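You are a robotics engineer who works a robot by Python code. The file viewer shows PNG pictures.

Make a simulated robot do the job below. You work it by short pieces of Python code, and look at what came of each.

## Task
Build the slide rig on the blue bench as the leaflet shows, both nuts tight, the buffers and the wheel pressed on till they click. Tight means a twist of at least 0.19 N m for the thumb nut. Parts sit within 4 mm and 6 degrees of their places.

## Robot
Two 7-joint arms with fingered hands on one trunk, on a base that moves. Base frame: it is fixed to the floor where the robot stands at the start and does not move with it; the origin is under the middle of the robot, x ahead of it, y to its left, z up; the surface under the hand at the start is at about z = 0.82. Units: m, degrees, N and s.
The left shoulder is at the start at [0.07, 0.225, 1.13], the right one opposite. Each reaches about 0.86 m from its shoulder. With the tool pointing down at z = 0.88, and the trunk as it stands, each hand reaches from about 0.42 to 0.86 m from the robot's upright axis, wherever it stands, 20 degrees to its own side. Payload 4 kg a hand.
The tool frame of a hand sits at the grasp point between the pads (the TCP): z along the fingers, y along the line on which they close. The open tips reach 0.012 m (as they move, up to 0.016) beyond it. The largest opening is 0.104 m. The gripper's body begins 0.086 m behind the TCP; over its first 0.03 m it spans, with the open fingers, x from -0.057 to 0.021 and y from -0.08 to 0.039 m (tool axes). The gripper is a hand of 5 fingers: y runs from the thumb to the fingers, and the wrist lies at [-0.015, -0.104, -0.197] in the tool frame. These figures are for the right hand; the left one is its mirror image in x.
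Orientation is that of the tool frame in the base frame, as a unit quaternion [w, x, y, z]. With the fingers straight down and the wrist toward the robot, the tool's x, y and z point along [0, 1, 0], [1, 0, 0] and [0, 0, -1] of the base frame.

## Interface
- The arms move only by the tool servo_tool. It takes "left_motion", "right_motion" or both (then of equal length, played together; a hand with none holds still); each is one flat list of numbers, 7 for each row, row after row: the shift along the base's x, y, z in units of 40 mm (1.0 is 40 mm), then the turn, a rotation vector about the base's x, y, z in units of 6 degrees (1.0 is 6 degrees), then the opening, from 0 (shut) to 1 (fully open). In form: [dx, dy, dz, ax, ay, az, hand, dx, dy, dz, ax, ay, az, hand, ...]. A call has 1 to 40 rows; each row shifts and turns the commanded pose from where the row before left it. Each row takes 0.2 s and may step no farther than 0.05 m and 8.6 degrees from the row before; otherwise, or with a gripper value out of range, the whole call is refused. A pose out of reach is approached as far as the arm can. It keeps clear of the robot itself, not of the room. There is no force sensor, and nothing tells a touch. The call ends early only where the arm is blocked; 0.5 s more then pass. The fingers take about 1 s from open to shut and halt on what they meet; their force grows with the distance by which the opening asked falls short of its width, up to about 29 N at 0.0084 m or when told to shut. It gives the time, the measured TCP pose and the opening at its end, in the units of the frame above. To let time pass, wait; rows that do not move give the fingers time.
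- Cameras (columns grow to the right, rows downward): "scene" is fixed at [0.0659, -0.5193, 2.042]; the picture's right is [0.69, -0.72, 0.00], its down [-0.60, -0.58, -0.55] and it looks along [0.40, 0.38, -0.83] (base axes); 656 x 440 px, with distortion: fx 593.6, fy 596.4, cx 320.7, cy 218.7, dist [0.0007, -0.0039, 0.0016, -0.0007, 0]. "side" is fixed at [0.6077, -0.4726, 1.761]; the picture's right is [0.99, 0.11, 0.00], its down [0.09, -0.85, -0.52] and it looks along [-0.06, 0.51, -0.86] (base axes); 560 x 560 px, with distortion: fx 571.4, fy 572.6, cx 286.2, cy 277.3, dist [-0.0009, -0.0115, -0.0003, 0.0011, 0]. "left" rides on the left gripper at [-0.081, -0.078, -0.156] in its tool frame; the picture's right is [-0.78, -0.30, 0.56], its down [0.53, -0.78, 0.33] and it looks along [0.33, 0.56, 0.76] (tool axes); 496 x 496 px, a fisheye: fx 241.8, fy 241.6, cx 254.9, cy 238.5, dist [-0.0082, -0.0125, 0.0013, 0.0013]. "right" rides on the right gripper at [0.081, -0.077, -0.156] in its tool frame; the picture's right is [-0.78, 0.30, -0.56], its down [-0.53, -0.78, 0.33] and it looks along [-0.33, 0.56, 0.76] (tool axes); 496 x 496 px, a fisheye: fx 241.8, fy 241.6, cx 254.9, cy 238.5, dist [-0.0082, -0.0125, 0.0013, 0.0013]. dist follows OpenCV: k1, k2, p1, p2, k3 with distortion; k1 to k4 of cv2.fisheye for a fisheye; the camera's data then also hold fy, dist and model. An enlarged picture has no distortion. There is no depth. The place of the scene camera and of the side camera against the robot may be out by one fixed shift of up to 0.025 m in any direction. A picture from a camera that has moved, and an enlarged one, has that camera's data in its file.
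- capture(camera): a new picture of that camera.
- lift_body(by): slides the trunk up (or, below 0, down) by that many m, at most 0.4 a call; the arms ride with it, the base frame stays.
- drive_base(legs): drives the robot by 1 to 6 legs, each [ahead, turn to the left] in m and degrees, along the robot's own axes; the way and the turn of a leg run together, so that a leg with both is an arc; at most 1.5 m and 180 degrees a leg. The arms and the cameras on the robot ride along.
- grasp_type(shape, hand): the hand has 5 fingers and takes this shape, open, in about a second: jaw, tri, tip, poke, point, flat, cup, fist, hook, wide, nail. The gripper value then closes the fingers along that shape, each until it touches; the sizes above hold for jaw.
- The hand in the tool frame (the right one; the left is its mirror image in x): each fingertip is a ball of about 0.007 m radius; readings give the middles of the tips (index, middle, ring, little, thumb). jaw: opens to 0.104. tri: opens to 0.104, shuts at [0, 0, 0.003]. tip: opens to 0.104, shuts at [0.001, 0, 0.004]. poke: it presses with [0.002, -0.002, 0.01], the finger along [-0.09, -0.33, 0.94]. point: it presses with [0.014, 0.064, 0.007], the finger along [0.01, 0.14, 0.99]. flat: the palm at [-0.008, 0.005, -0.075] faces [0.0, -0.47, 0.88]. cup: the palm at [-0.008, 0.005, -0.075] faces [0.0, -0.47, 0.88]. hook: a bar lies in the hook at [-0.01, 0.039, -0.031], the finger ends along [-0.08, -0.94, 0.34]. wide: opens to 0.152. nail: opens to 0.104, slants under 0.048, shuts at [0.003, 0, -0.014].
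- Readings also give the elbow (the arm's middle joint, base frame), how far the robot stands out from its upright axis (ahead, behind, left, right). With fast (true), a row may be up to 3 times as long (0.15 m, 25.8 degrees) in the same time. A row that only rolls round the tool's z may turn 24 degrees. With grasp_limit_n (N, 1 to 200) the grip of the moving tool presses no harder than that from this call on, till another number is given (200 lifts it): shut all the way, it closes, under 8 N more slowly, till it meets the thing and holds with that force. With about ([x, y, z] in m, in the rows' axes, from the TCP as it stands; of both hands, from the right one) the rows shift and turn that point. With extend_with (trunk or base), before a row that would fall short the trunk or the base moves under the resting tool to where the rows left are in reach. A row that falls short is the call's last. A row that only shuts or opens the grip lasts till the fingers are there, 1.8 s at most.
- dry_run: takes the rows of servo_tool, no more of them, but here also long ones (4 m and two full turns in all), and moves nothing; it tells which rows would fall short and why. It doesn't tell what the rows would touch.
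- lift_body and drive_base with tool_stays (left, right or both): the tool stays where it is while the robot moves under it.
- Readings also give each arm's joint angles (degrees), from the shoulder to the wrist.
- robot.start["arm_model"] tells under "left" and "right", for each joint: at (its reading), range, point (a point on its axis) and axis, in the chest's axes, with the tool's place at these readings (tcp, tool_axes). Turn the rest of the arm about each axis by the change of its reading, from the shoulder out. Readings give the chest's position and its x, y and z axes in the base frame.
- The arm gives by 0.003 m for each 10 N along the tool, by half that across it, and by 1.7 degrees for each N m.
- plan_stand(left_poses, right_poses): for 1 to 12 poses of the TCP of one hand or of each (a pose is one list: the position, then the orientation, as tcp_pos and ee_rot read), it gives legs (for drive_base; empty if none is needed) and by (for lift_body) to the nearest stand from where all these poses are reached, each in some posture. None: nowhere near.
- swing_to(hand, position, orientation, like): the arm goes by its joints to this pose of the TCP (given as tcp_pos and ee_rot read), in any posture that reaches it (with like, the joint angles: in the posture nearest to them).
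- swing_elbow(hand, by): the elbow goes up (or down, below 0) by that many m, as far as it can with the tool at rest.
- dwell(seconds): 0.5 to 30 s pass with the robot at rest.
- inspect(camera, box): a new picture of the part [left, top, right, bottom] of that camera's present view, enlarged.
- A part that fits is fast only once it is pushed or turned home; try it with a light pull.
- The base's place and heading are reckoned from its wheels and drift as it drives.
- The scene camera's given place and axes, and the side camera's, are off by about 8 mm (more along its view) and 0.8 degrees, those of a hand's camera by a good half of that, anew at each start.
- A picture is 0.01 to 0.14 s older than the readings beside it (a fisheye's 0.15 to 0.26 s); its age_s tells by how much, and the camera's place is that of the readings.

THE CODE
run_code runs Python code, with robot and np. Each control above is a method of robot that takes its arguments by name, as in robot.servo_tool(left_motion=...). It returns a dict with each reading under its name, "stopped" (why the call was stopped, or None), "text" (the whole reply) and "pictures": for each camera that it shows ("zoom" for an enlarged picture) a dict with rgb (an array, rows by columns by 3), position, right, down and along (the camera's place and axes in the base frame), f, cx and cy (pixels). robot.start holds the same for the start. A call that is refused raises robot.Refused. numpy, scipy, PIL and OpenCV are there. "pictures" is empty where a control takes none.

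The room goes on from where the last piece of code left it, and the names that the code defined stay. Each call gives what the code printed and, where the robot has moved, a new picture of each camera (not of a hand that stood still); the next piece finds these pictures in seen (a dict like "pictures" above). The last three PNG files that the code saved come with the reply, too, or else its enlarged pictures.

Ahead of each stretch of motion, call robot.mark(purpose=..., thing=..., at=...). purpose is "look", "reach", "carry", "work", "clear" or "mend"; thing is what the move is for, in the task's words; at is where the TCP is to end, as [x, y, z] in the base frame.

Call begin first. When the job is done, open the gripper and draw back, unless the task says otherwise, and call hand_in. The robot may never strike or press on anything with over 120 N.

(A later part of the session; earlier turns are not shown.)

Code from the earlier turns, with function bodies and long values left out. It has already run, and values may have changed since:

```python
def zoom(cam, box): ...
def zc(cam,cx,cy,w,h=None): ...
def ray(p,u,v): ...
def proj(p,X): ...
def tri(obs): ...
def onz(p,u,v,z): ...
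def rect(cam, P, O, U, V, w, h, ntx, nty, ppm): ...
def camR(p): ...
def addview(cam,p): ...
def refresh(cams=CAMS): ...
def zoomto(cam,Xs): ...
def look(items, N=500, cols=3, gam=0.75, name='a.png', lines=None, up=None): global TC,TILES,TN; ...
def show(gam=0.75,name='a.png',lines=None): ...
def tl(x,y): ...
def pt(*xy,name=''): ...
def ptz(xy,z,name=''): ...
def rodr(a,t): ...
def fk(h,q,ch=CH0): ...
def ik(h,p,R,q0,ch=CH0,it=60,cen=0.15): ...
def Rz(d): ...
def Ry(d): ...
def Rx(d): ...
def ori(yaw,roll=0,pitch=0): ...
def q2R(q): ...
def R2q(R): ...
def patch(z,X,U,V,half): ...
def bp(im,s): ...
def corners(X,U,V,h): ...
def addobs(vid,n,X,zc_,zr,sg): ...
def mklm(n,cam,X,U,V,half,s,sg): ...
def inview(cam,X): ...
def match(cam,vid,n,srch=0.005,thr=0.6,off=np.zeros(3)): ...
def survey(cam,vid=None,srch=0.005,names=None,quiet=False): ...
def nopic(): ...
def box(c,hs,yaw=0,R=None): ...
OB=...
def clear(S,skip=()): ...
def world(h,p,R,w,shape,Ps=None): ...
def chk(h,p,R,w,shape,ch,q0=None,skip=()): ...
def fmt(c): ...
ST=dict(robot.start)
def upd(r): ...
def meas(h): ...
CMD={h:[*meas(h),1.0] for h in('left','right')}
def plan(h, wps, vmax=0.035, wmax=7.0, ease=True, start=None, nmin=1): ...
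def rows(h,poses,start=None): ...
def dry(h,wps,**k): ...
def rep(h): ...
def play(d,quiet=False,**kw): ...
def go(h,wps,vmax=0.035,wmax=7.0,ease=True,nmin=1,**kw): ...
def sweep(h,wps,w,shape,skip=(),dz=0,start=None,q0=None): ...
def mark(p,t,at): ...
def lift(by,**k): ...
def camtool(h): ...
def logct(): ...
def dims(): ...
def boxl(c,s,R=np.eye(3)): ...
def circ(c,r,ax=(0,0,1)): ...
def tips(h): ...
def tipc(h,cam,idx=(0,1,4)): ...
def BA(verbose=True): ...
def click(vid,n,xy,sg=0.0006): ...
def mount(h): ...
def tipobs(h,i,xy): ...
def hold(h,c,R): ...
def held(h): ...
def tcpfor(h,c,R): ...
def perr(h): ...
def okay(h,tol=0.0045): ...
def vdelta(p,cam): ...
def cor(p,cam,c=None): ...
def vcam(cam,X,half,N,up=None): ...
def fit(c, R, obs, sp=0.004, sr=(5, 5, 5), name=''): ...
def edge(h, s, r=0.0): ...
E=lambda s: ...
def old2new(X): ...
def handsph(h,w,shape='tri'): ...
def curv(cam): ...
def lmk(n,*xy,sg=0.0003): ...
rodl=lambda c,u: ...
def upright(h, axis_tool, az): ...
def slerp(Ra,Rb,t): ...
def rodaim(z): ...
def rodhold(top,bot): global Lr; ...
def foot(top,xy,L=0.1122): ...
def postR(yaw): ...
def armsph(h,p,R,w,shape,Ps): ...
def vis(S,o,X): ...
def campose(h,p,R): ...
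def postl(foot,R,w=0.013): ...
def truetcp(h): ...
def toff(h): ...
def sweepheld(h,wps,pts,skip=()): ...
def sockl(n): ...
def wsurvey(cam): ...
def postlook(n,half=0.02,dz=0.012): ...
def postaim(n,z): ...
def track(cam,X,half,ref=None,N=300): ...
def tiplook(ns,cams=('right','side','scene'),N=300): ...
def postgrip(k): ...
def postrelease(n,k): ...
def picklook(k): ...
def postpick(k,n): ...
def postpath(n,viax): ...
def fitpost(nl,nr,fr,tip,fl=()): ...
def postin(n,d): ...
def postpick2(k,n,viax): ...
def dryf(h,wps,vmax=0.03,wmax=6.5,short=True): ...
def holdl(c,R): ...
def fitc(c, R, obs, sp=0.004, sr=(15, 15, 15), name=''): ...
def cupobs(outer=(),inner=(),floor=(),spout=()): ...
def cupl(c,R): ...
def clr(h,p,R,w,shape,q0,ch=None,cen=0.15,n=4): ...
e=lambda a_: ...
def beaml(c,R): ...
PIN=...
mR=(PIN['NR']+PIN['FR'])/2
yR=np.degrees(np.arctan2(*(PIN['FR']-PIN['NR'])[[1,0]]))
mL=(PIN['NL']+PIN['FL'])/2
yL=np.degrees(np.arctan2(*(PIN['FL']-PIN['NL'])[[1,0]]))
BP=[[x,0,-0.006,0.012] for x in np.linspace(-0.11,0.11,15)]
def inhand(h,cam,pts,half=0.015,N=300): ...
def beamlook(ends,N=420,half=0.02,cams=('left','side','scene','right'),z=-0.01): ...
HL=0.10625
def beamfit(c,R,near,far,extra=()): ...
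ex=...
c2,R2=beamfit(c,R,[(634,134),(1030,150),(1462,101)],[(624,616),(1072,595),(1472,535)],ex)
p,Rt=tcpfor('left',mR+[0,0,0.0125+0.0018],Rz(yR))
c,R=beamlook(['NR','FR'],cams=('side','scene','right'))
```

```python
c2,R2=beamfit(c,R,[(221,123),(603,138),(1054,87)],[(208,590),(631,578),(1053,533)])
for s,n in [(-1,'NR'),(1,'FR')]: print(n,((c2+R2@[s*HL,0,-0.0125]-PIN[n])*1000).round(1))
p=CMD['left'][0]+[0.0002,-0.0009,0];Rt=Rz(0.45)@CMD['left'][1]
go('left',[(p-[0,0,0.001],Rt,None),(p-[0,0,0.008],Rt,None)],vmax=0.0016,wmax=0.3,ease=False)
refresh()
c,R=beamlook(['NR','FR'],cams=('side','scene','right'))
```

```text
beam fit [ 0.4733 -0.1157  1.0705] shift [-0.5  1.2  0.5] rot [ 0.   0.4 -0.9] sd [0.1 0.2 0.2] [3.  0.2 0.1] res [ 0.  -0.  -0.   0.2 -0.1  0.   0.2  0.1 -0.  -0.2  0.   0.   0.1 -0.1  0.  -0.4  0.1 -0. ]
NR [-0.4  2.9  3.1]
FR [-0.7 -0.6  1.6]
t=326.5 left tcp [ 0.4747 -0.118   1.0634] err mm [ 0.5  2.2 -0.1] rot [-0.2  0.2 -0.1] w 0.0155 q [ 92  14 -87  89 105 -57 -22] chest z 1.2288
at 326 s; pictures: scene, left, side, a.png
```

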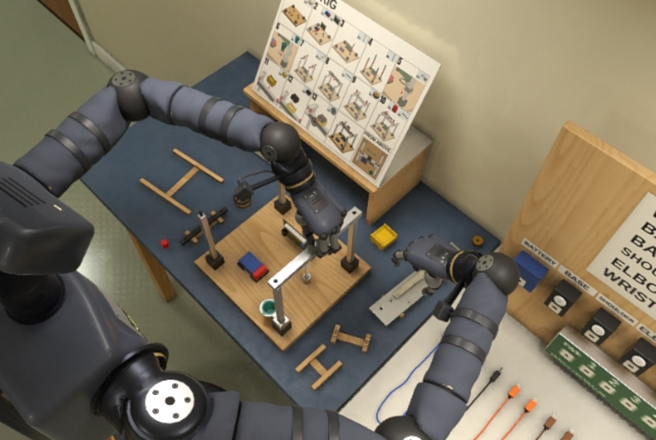

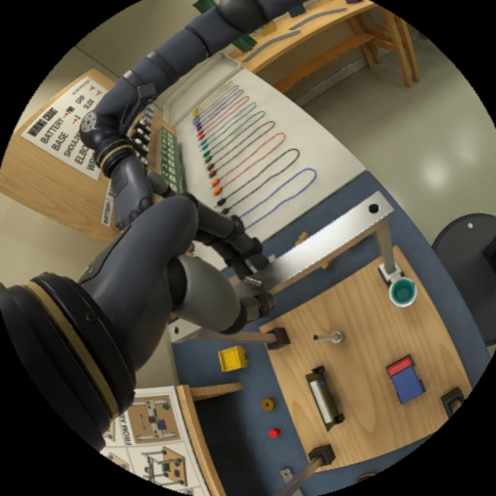

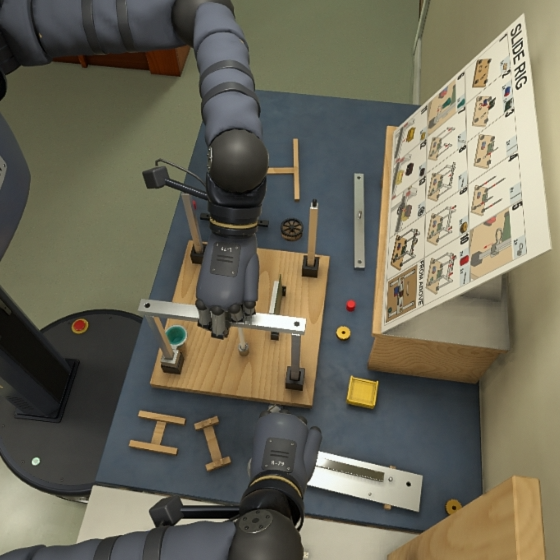

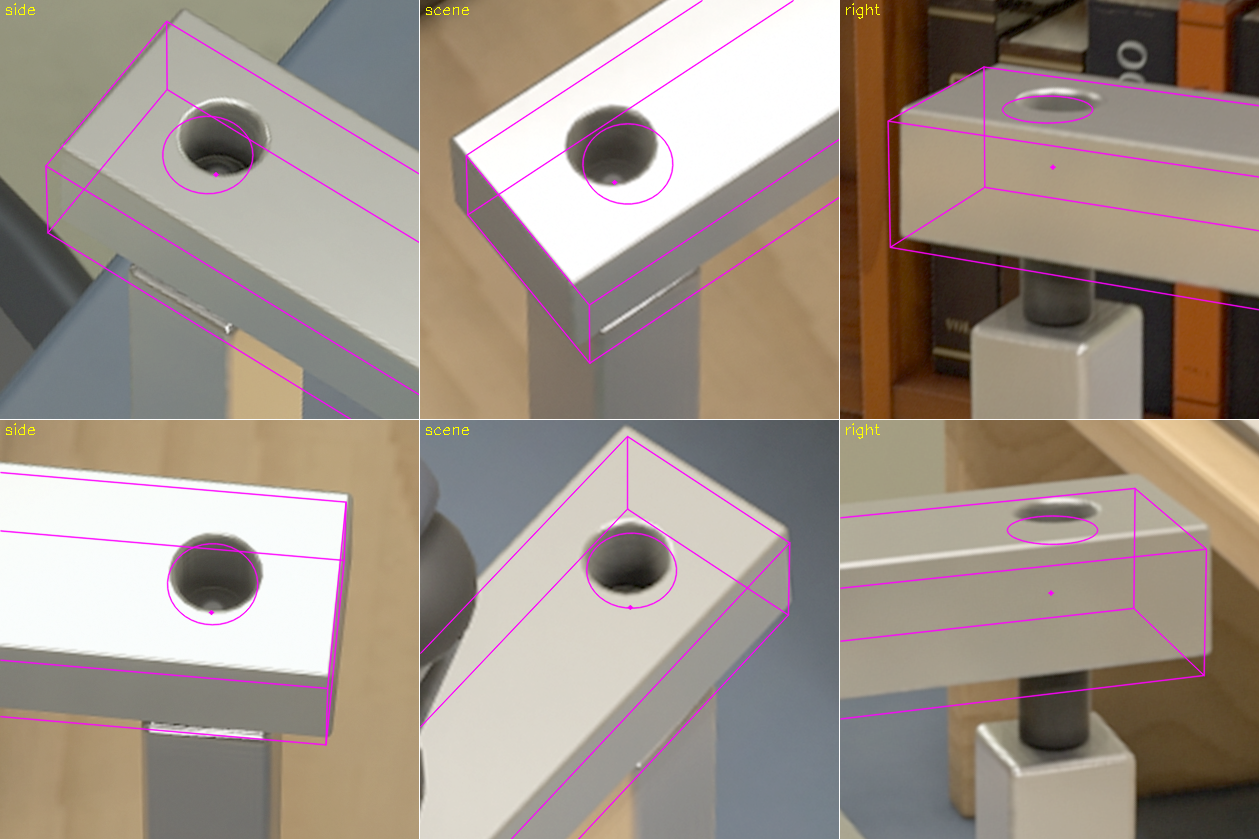

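```python
p=CMD['left'][0].copy()
go('left',[(p-[0,0,0.0105],None,None)],vmax=0.0035)
refresh()
c=mR.copy();c[2]=1.0406+0.0125;R=Rz(yR)
look([(cm,c+R@[s*0.106,0,-0.008],0.02) for s in(-1,1) for cm in ('side','scene','right')]+[(cm,X,0.015) for X in ([0.6675,0.353,0.8338],[0.68,0.14,0.8338]) for cm in ('side','scene','right')],N=400,cols=3,lines=beaml(c,R),up=np.array([0,0,1.]),gam=0.6)
```

```text
t=327.7 left tcp [ 0.4744 -0.1183  1.0541] err mm [0.2 1.9 1.1] rot [-0.2  0.2 -0.1] w 0.0156 q [ 91  14 -87  89 104 -56 -22] chest z 1.2288
at 328 s; pictures: scene, left, side, a.png
```

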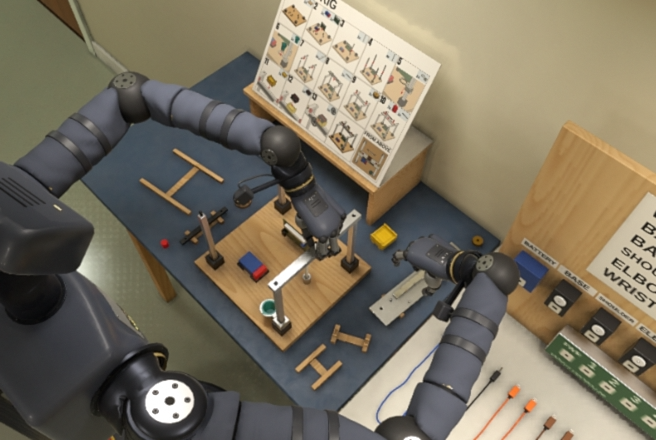

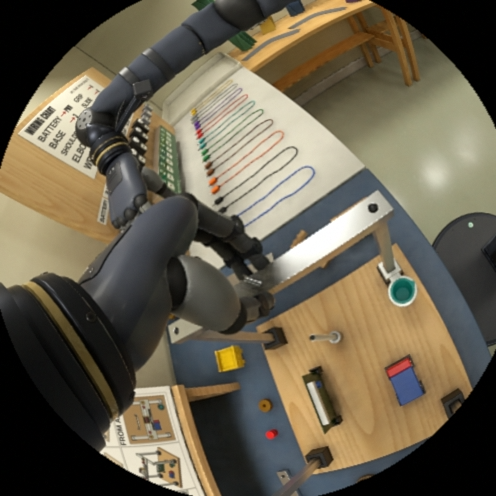

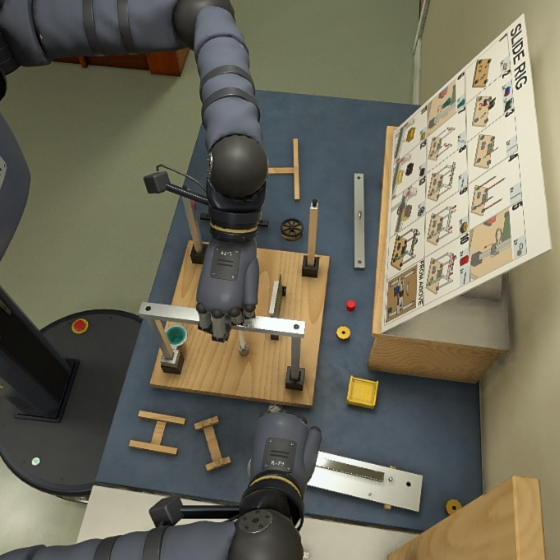

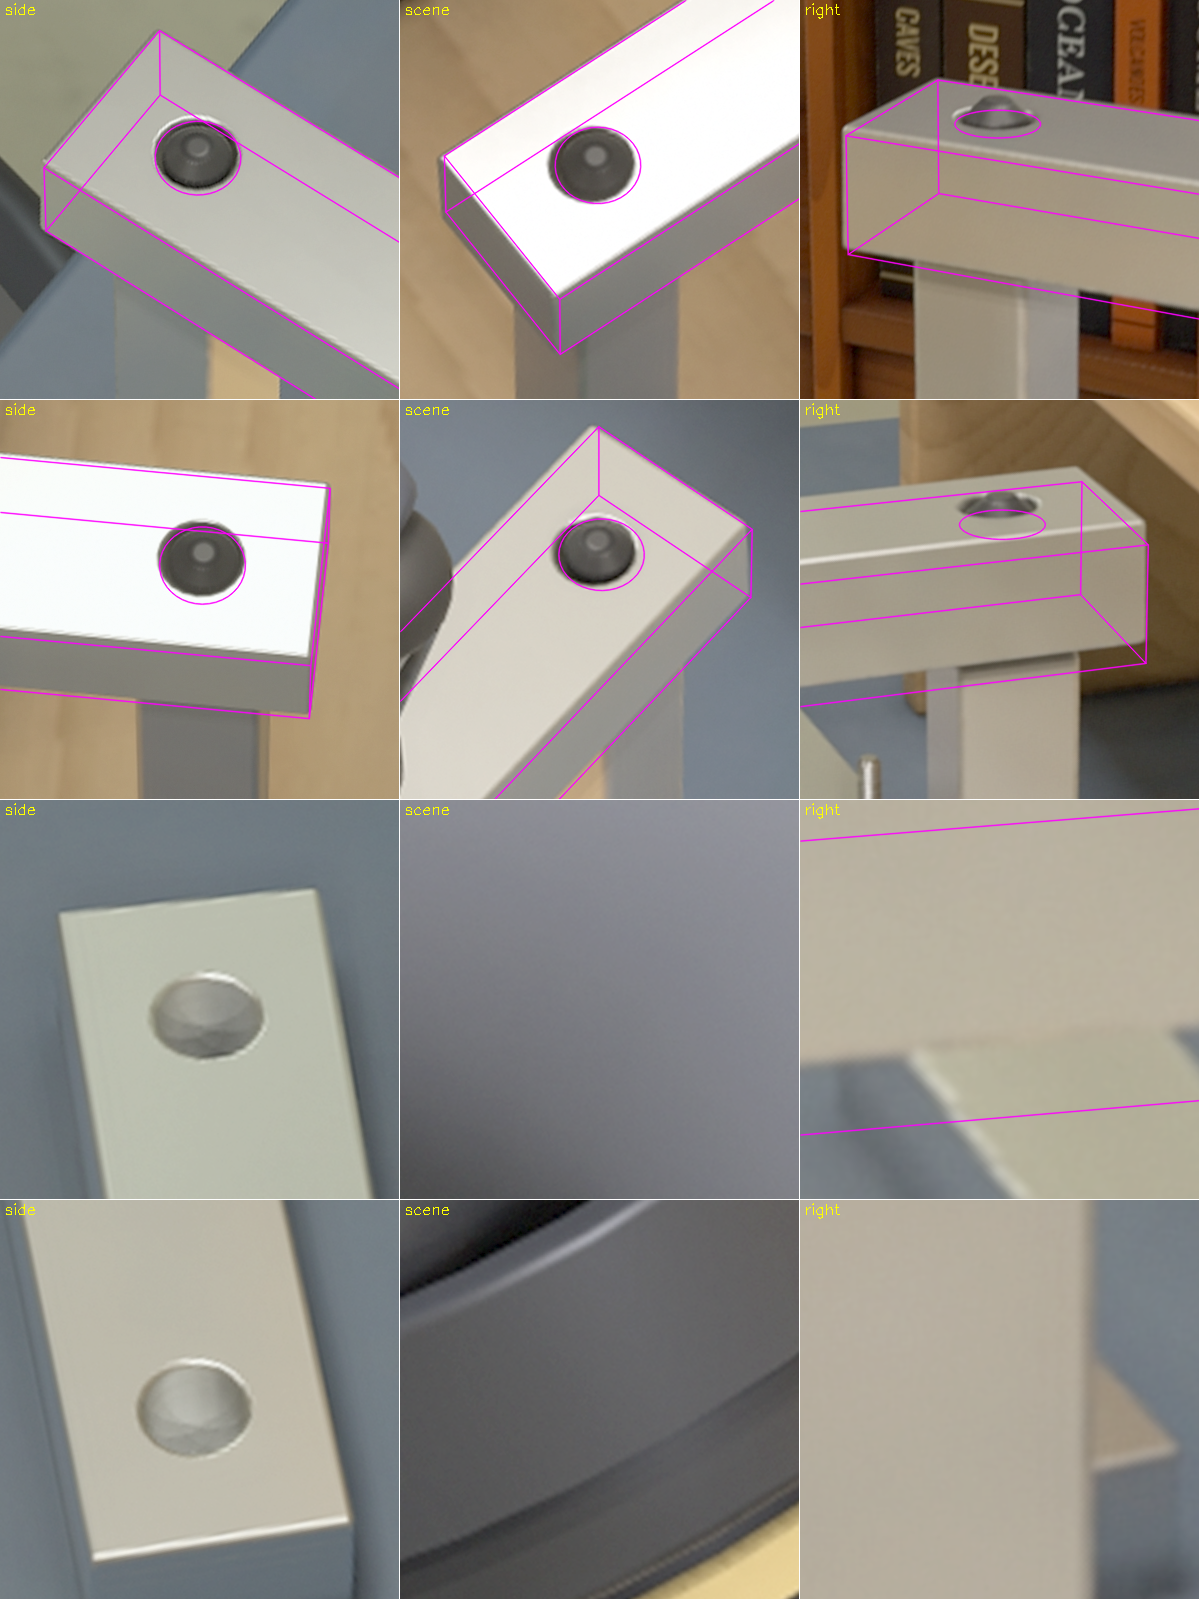

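```python
hB=ptz((207,1015),0.8338);hA=ptz((194,1408),0.8338);bc=(hA+hB)/2;by=np.degrees(np.arctan2(*(hB-hA)[[1,0]]));bR=Rz(by);print(bc,by,np.linalg.norm(hB-hA))
OB['beamR']=box([*mR[:2],1.047],[0.118,0.01,0.0065],yR);OB['studR']=box([*mR[:2],1.064],[0.003,0.003,0.011],0)
Rg=ori(by-90,0);pg=bc+[0.0005,-0.0022,-0.0012]
p=CMD['left'][0].copy();Rl=CMD['left'][1]
wl=[(p+[0,0,0.035],Rl,0.36),([0.49,0.02,1.115],ori(-70),0.36),([0.53,0.20,1.10],ori(-30),0.36),([0.60,0.27,1.0],ori(-5),0.34),([0.635,0.273,0.90],Rg,0.33),([0.652,0.273,0.858],Rg,0.33),([0.673,0.271,0.853],Rg,0.33),(pg+[0,0.002,0.016],Rg,0.33)]
sweep('left',wl,0.036,'tri',skip=('beamR','studR'));clr('left',pg,Rg,0.035,'tri',[80,55,-100,85,56,-36,48.])
ok=dryf('left',wl+[(pg,Rg,None)])
```

```text
[0.6679 0.3514 0.8338]
 [0.6795 0.1393 0.8338]
[0.6737 0.2454 0.8338] 93.11745216580952 0.21243922850239327
sweep left clear (0.0115, 'shelf', 17, 22) margin 31 err 0.0 q [ 59.  38. -72.  75.  41. -54.  48.]
[ 63.  38. -80.  73.  42. -50.  52.] mg 61 err 0.0 [(0, 'bench', 4), (18, 'psFL', 29), (25, 'shelf', 18), (50, 'legL', 23)]
26 every row is in reach
at 328 s; pictures: scene, side
```

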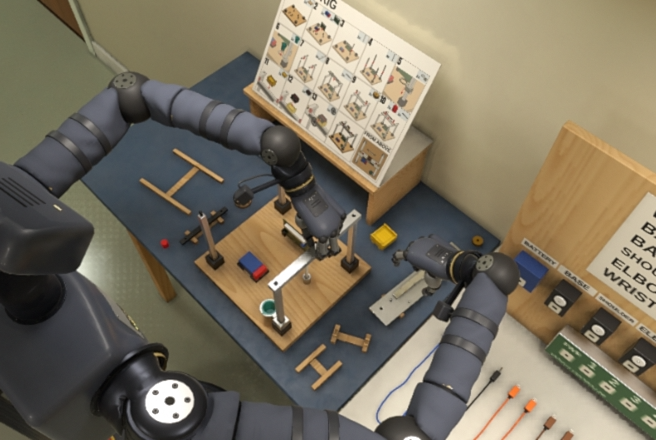

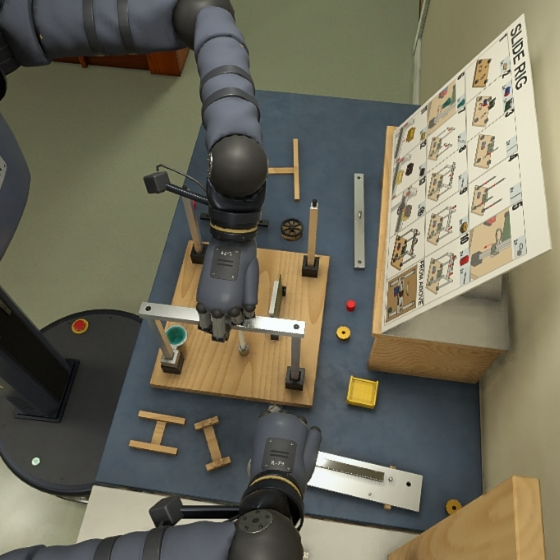

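```python
mark('clear','beam',wl[0][0])
go('left',[(p-[0,0,0.0008],Rl,0.36)],quiet=True)
go('left',wl[:1],vmax=0.015,quiet=True)
mark('reach','beam',pg)
P1=plan('left',wl[1:5],0.035,7);P2=plan('left',wl[5:],0.012,7,start=list(P1[-1]))
play({'left':P1+P2})
robot.dwell(seconds=0.5);refresh()
tp=tips('left')[[0,1,4]];print(((tp-bc)@bR*1000).round(1));toff('left')
cR=mR.copy();cR[2]=1.0531
look([(cm,bc+[0,0,0.008],0.04) for cm in ['left','side','scene']]+[('right',cR+Rz(yR)@[s*0.106,0,-0.008],0.02) for s in(-1,1)]+[('side',cR,0.02)],N=450,lines=beaml(bc,bR)+[[t] for t in tp]+beaml(cR,Rz(yR)),up=np.array([0,0,1.]))
```

```text
t=336.7 left tcp [0.6752 0.2475 0.8487] err mm [1.  2.3 0.1] rot [ 0.  0. -0.] w 0.0339 q [  77   39 -102   75   50  -44   62] chest z 1.2331
[[ -7.5 -25.7  11.1]
 [ 10.8 -26.7  10.9]
 [  2.   23.5  12. ]]
left true-cmd [1.1 1.5 2.2] read-cmd [1.  2.3 0.1]
at 337 s; pictures: scene, left, side, a.png
```

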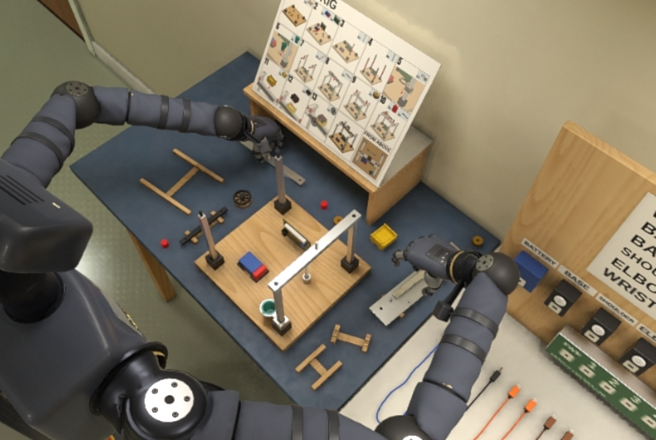

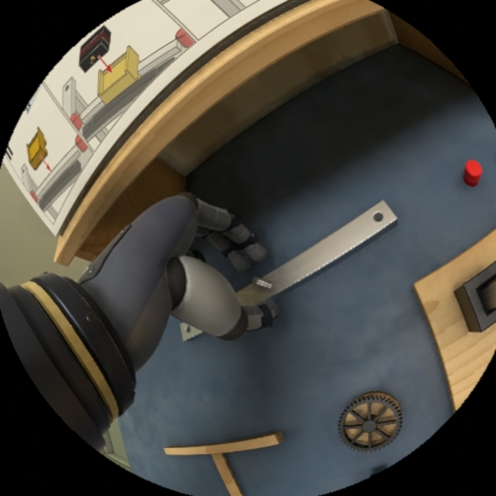

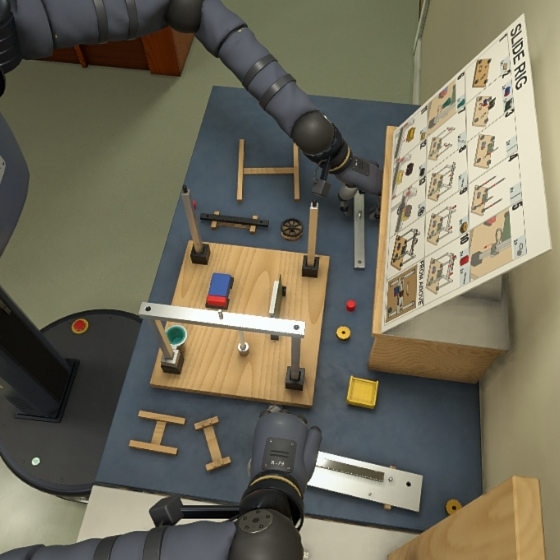

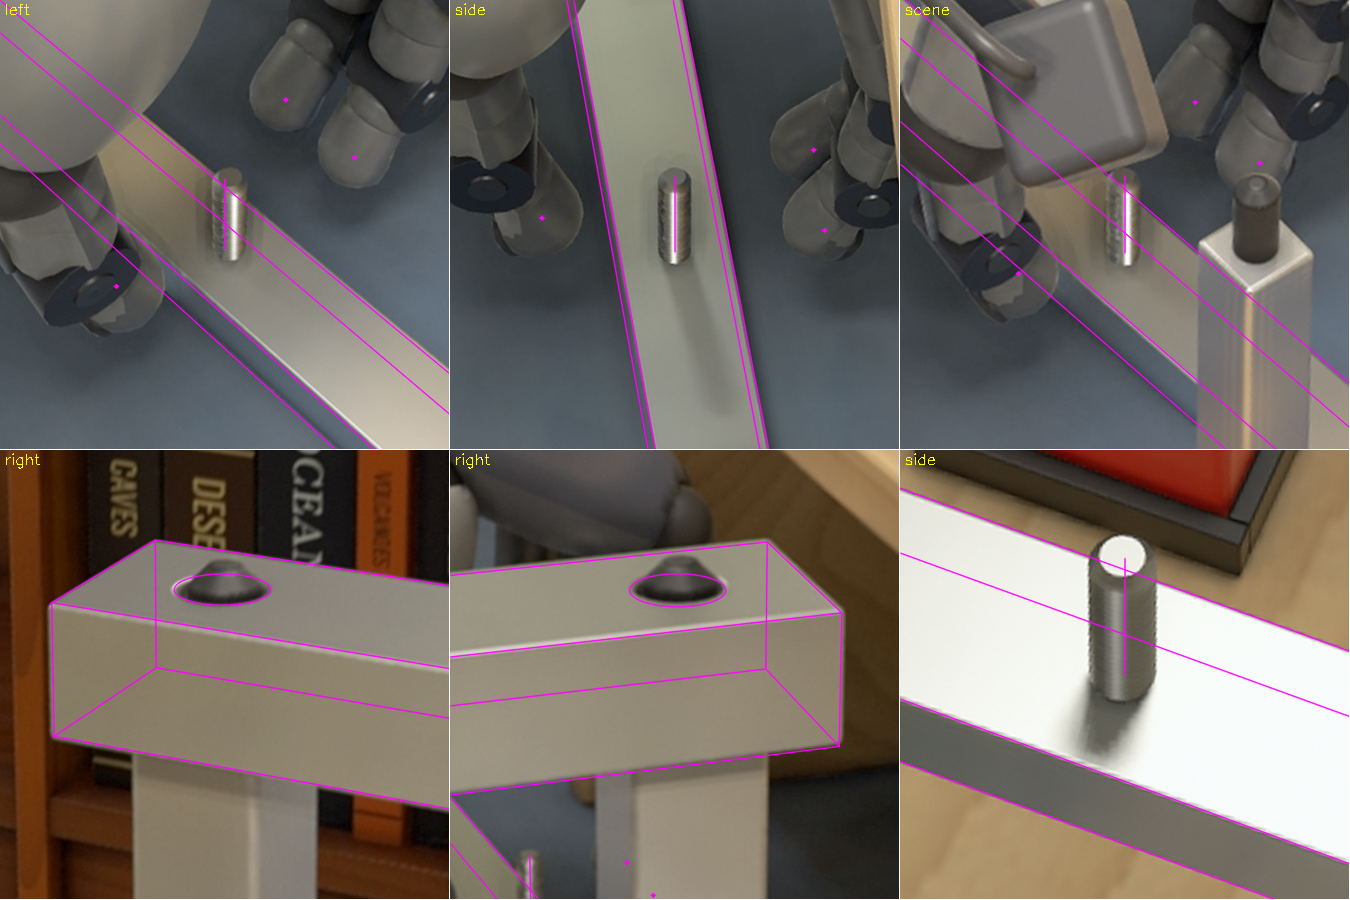

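```python
pg2=pg+[-0.0008,0,-0.0002]
go('left',[(pg2,Rg,0.33)],vmax=0.008);okay('left')
go('left',[(None,None,0.0)],grasp_limit_n=12);okay('left')
tp=tips('left')[[0,1,4]];print(((tp-bc)@bR*1000).round(1))
hold('left',bc,bR)
pH,RH=tcpfor('left',mL+[0,0,0.0125+0.005],Rz(yL))
mark('carry','beam',pH-[0,0,0.02])
if 0.013<ST['left_grip_width']<0.022:
    go('left',[(pg2+[0,0.002,0.014],None,None),(pg2+[-0.03,0.015,0.03],None,None),(pg2+[-0.045,0.03,0.06],None,None)],vmax=0.012)
refresh(['left','side','scene']);c,R=held('left')
look([(cm,c+R@[s*0.106,0,0],0.022) for s in(-1,0) for cm in ['left','side','scene']],N=450,lines=beaml(c,R),up=np.array([0,0,1.]))
```

```text
t=338.4 left tcp [0.6728 0.2456 0.8326] err mm [-0.6  2.4  0.2] rot [ 0.  0. -0.] w 0.0339 q [  75   38 -102   73   48  -42   62] chest z 1.2332
t=339.1 left tcp [0.6727 0.2451 0.8329] err mm [-0.7  1.9  0.5] rot [ 0.  -0.2 -0.2] w 0.0171 q [  75   38 -102   73   48  -42   62] chest z 1.2332
[[-10.4 -14.9  -5. ]
 [  8.9 -15.2  -5.6]
 [ -0.1  19.4  -4.6]]
t=341.3 left tcp [0.6285 0.276  0.8919] err mm [ 0.1  2.8 -0.5] rot [ 0.   0.  -0.2] w 0.0147 q [  80   50 -101   91   48  -49   63] chest z 1.2358
at 341 s; pictures: scene, left, side, a.png
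```

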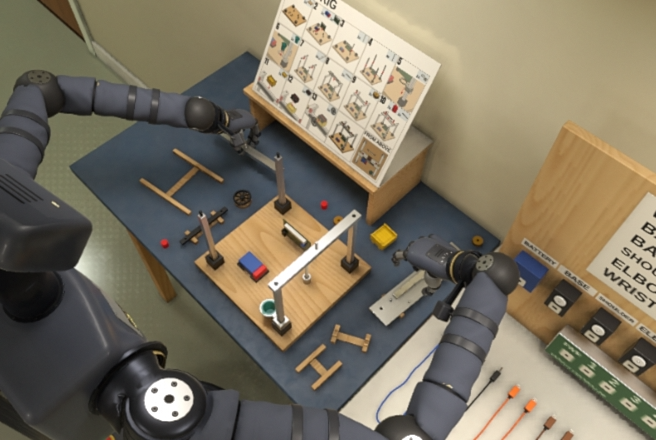

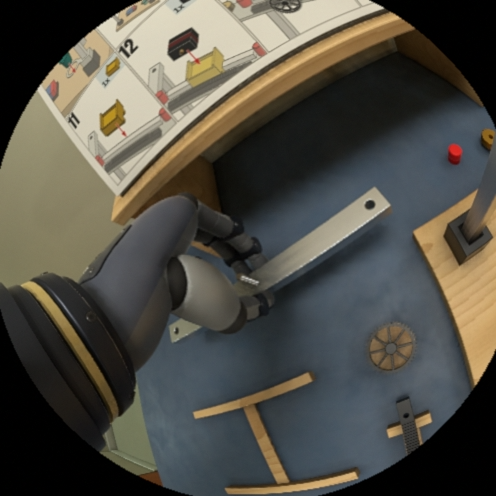

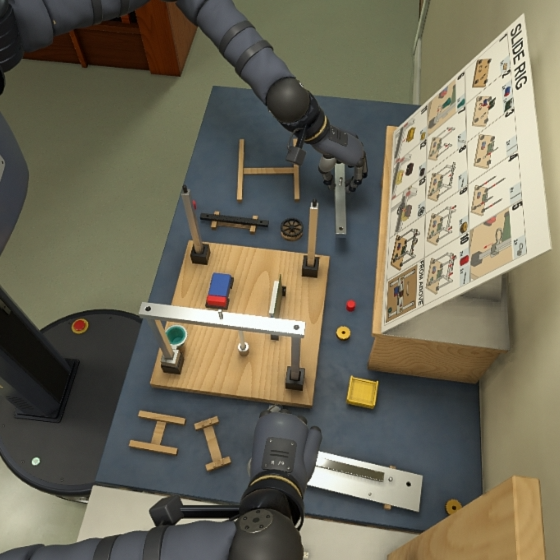

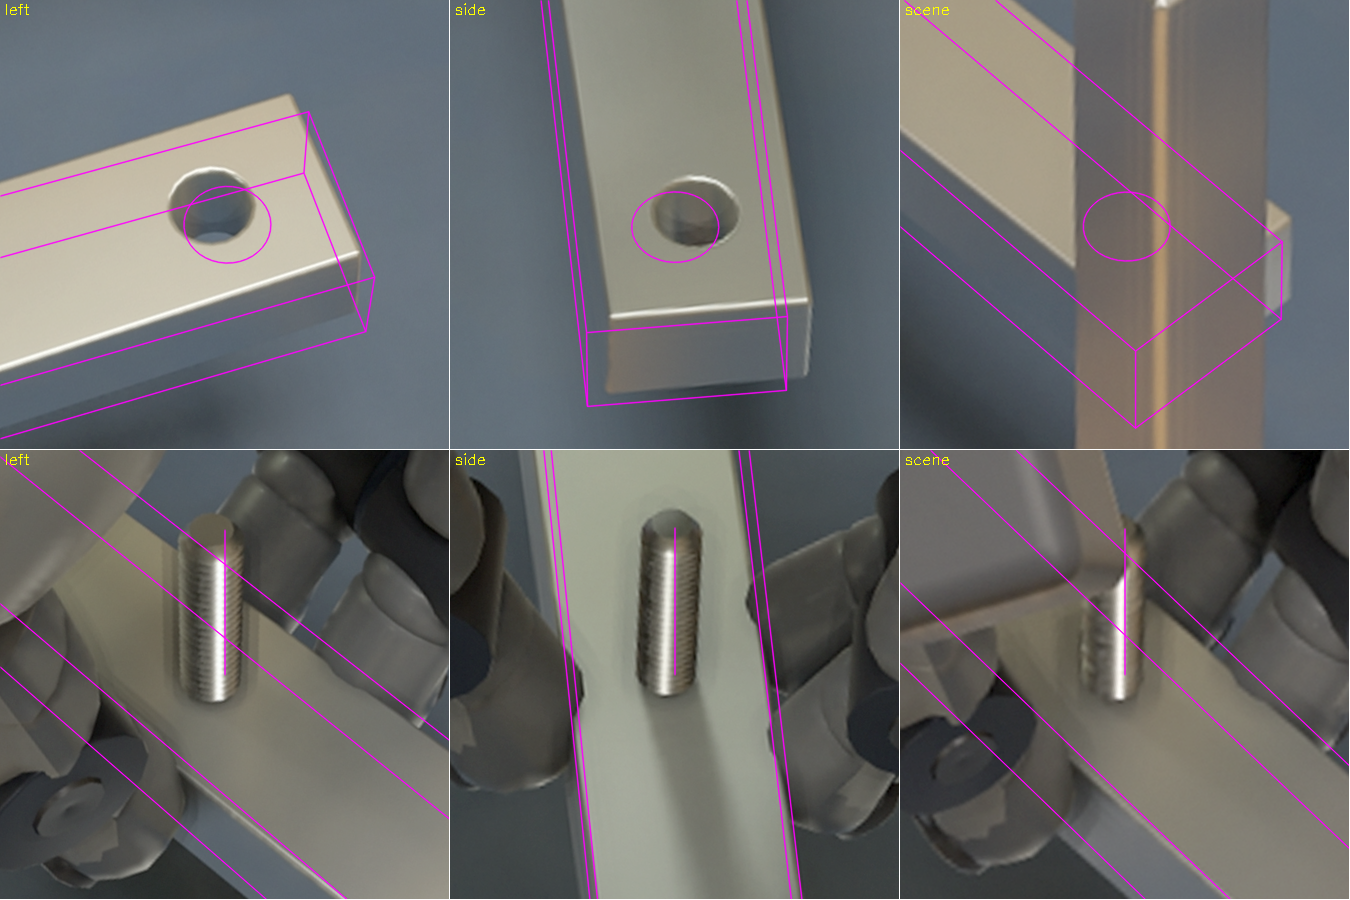

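```python
c2,R2=beamfit(c,R,[(212,205),(695,211)],[],[((210,675),(0,0,0)),((667,670),(0,0,0)),((1113,676),(0,0,0)),((211,533),(0,0,0.022)),((671,526),(0,0,0.022))])
hold('left',c2,R2)
pH,RH=tcpfor('left',mL+[0,-0.001,0.0125+0.0055],Rz(yL-0.5))
wps=[([0.60,0.29,1.0],Rg,None),([0.565,0.27,1.085],ori(-20),None),([0.50,0.17,1.10],ori(-70),None),(pH+[0,0.008,0.014],RH,None),(pH,RH,None)]
sweep('left',wps,0.02,'tri');sweepheld('left',wps[:-1],BP,skip=('bench',))
if dryf('left',wps+[(pH-[0,0,0.022],RH,None)]):
    go('left',wps,vmax=0.028,wmax=6)
    robot.dwell(seconds=0.5);refresh()
    c,R=beamlook(['NL','FL'])
```

```text
beam fit [0.628  0.2763 0.893 ] shift [-0.7  1.  -0.8] rot [-0.8  0.5  1.5] sd [0.2 0.2 0.4] [0.3 0.7 0.2] res [-0.   0.2 -0.  -0.  -0.1 -0.1  0.1 -0.3 -0.1  0.  -0.2 -0.1 -0.  -0.  -0.   0.1  0.2  0.2 -0.2  0.2  0.2]
sweep left clear (0.0302, 'shelf', 3, 0) margin 36 err 0.0 q [ 77.  45. -67. 104. 106. -75. -38.]
held clear (0.0149, 'psFL', 14, 39)
22 every row is in reach
t=346.4 left tcp [0.476  0.1091 1.071 ] err mm [-0.4  2.6 -2.2] rot [-0.2  0.2 -0. ] w 0.0147 q [ 92  48 -86 104 116 -65 -42] chest z 1.2339
at 347 s; pictures: scene, left, side, a.png
```

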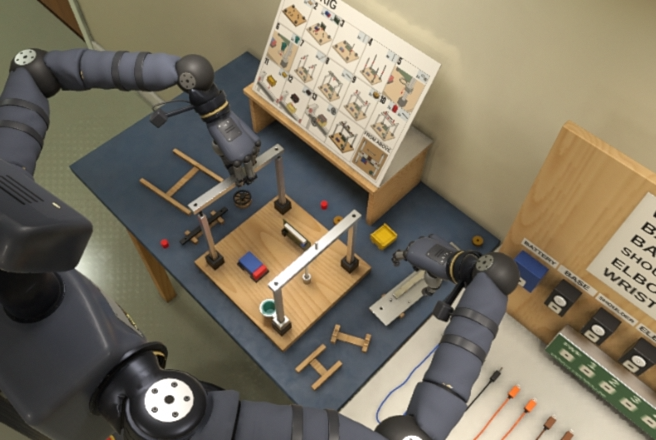

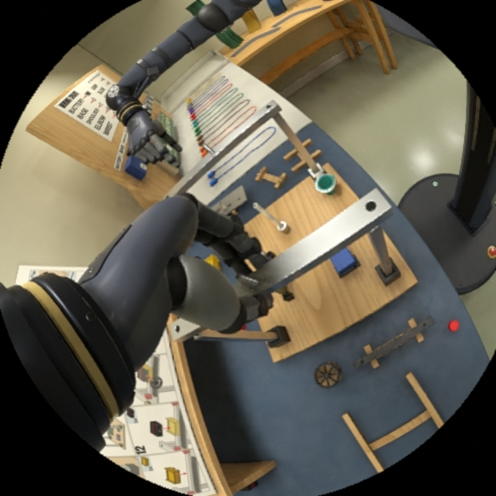

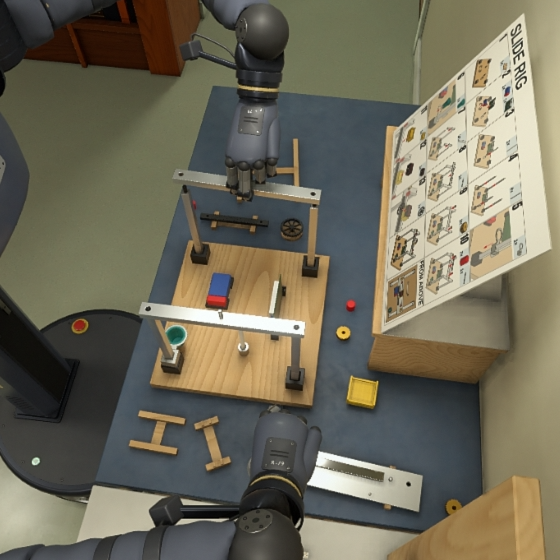

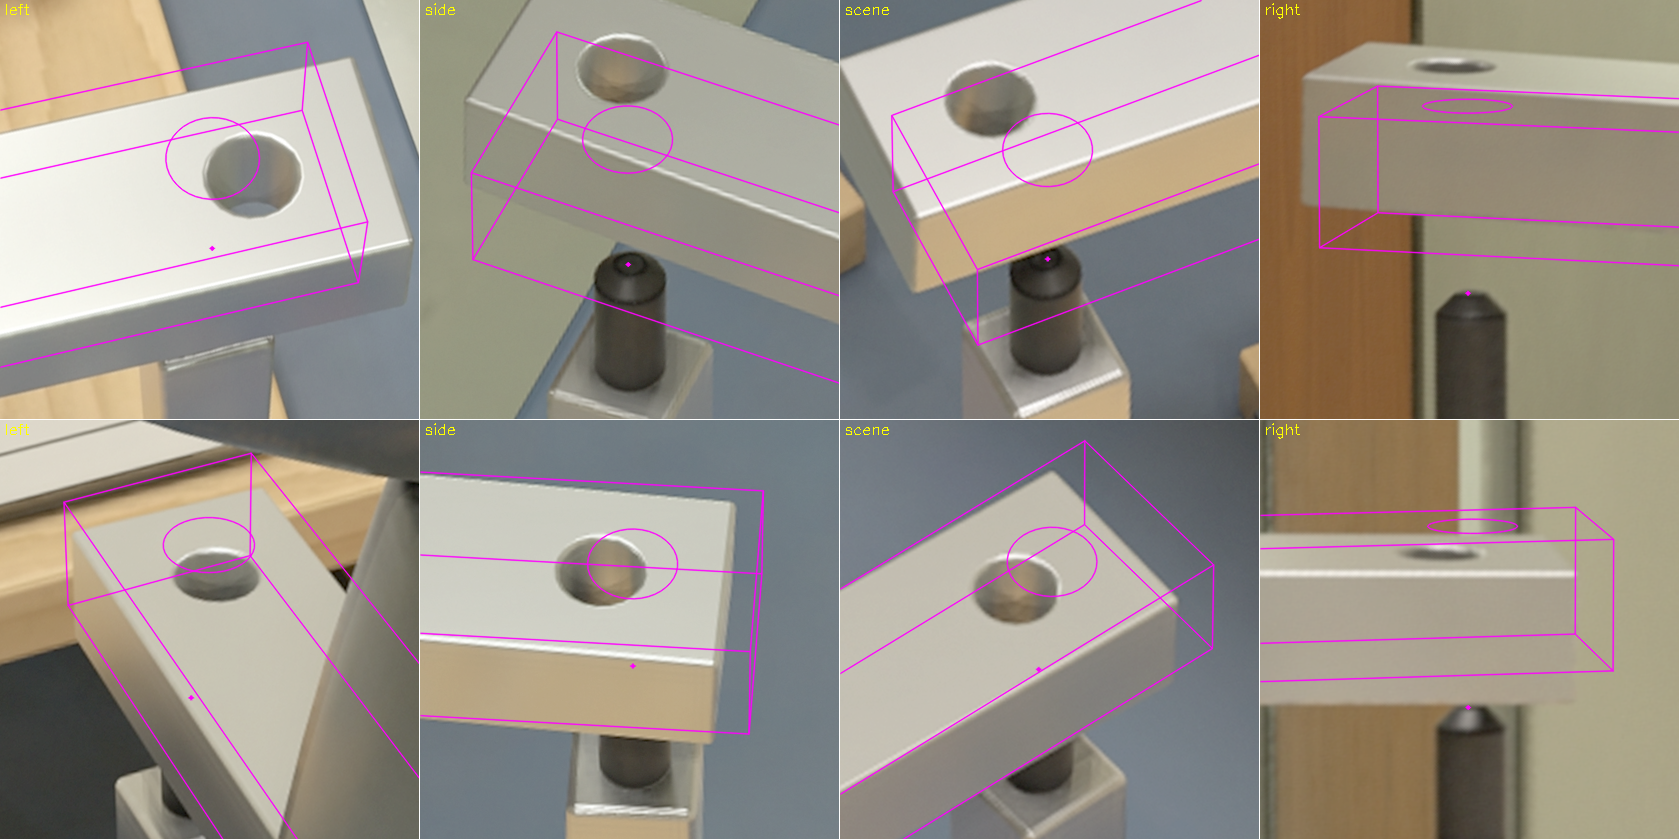

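```python
ex=[((1303,77),(-0.118,-0.0098,0)),((1302,204),(-0.118,-0.0098,-0.0125)),((1575,573),(0.118,-0.0098,0)),((1575,702),(0.118,-0.0098,-0.0125)),((715,664),(0.118,-0.0098,0)),((712,743),(0.118,-0.0098,-0.0125)),((735,502),(0.118,0.0098,0)),((467,99),(-0.118,-0.0098,0)),((918,218),(-0.118,-0.0098,0)),((917,292),(-0.118,-0.0098,-0.0125))]
c2,R2=beamfit(c,R,[(622,68),(990,98),(1452,66)],[(601,570),(1017,588),(1440,553)],ex)
for s,n in [(-1,'NL'),(1,'FL')]: print(n,((c2+R2@[s*HL,0,-0.0125]-PIN[n])*1000).round(1))
hold('left',c2,R2)
p,Rt=tcpfor('left',mL+[0,0,0.0125+0.003],slerp(R2,Rz(yL),0.85))
go('left',[(p,Rt,None)],vmax=0.0015,wmax=0.6,ease=False)
robot.dwell(seconds=0.5);refresh()
c,R=beamlook(['NL','FL'],cams=('side','scene','right'))
```

```text
beam fit [0.4766 0.1101 1.0739] shift [-2.9  3.5 -0. ] rot [ 1.1  1.4 -1.3] sd [0.1 0.2 0.2] [0.9 0.1 0.1] res [ 0.1 -0.  -0.1  0.2 -0.2 -0.   0.1 -0.  -0.1 -0.1 -0.  -0.   0.1 -0.1 -0.  -0.2  0.  -0.   0.1  0.1  0.1  0.1  0.  -0.1  0.1 -0.   0.1 -0.3  0.  -0.1 -0.
  0.1  0.  -0.1 -0.  -0.  -0.2  0.1  0.1 -0.1 -0.   0.   0.2  0.1  0.1 -0.   0.1  0. ]
NL [-3.1  6.   8.3]
FL [-3.3 -0.5  2.7]
t=347.9 left tcp [0.4792 0.1075 1.0715] err mm [-0.2  3.5  0.7] rot [ 0.1  0.2 -0.4] w 0.0147 q [ 91  49 -86 104 115 -63 -42] chest z 1.2339
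at 348 s; pictures: scene, left, side, a.png
```

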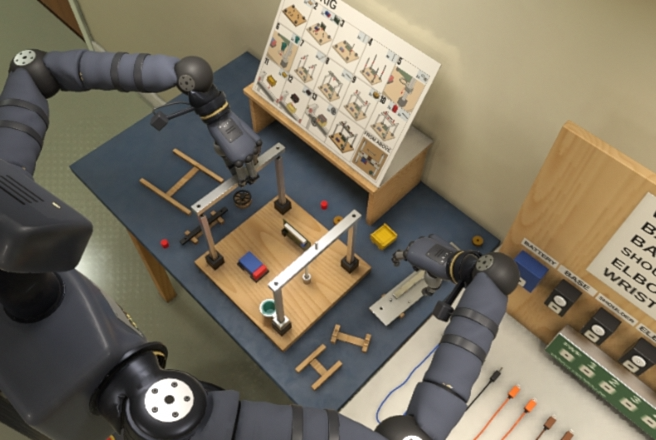

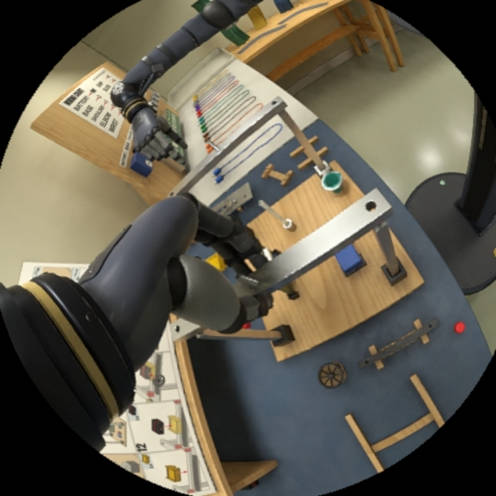

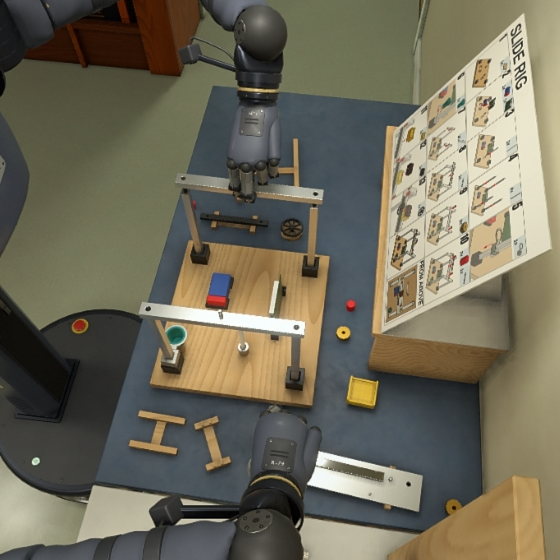

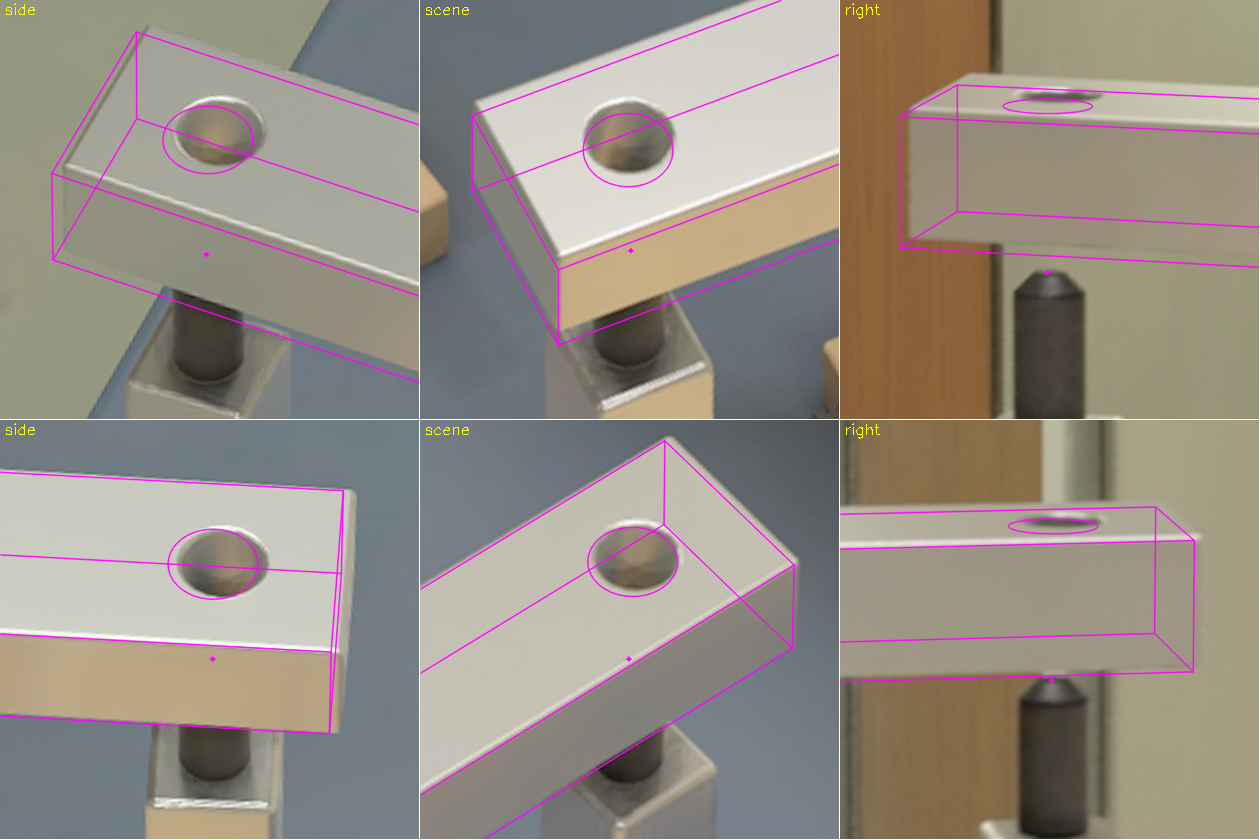

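```python
p=CMD['left'][0]+[-0.0005,-0.0002,0]
go('left',[(p-[0,0,0.009],None,None)],vmax=0.002,ease=False)
refresh()
c,R=beamlook(['NL','FL'],cams=('side','scene','right'))
```

```text
t=349.9 left tcp [0.4788 0.1063 1.0606] err mm [-0.1  2.5 -1.2] rot [ 0.1  0.3 -0.3] w 0.0149 q [ 90  49 -87 105 114 -62 -42] chest z 1.2367
at 350 s; pictures: scene, left, side, a.png
```

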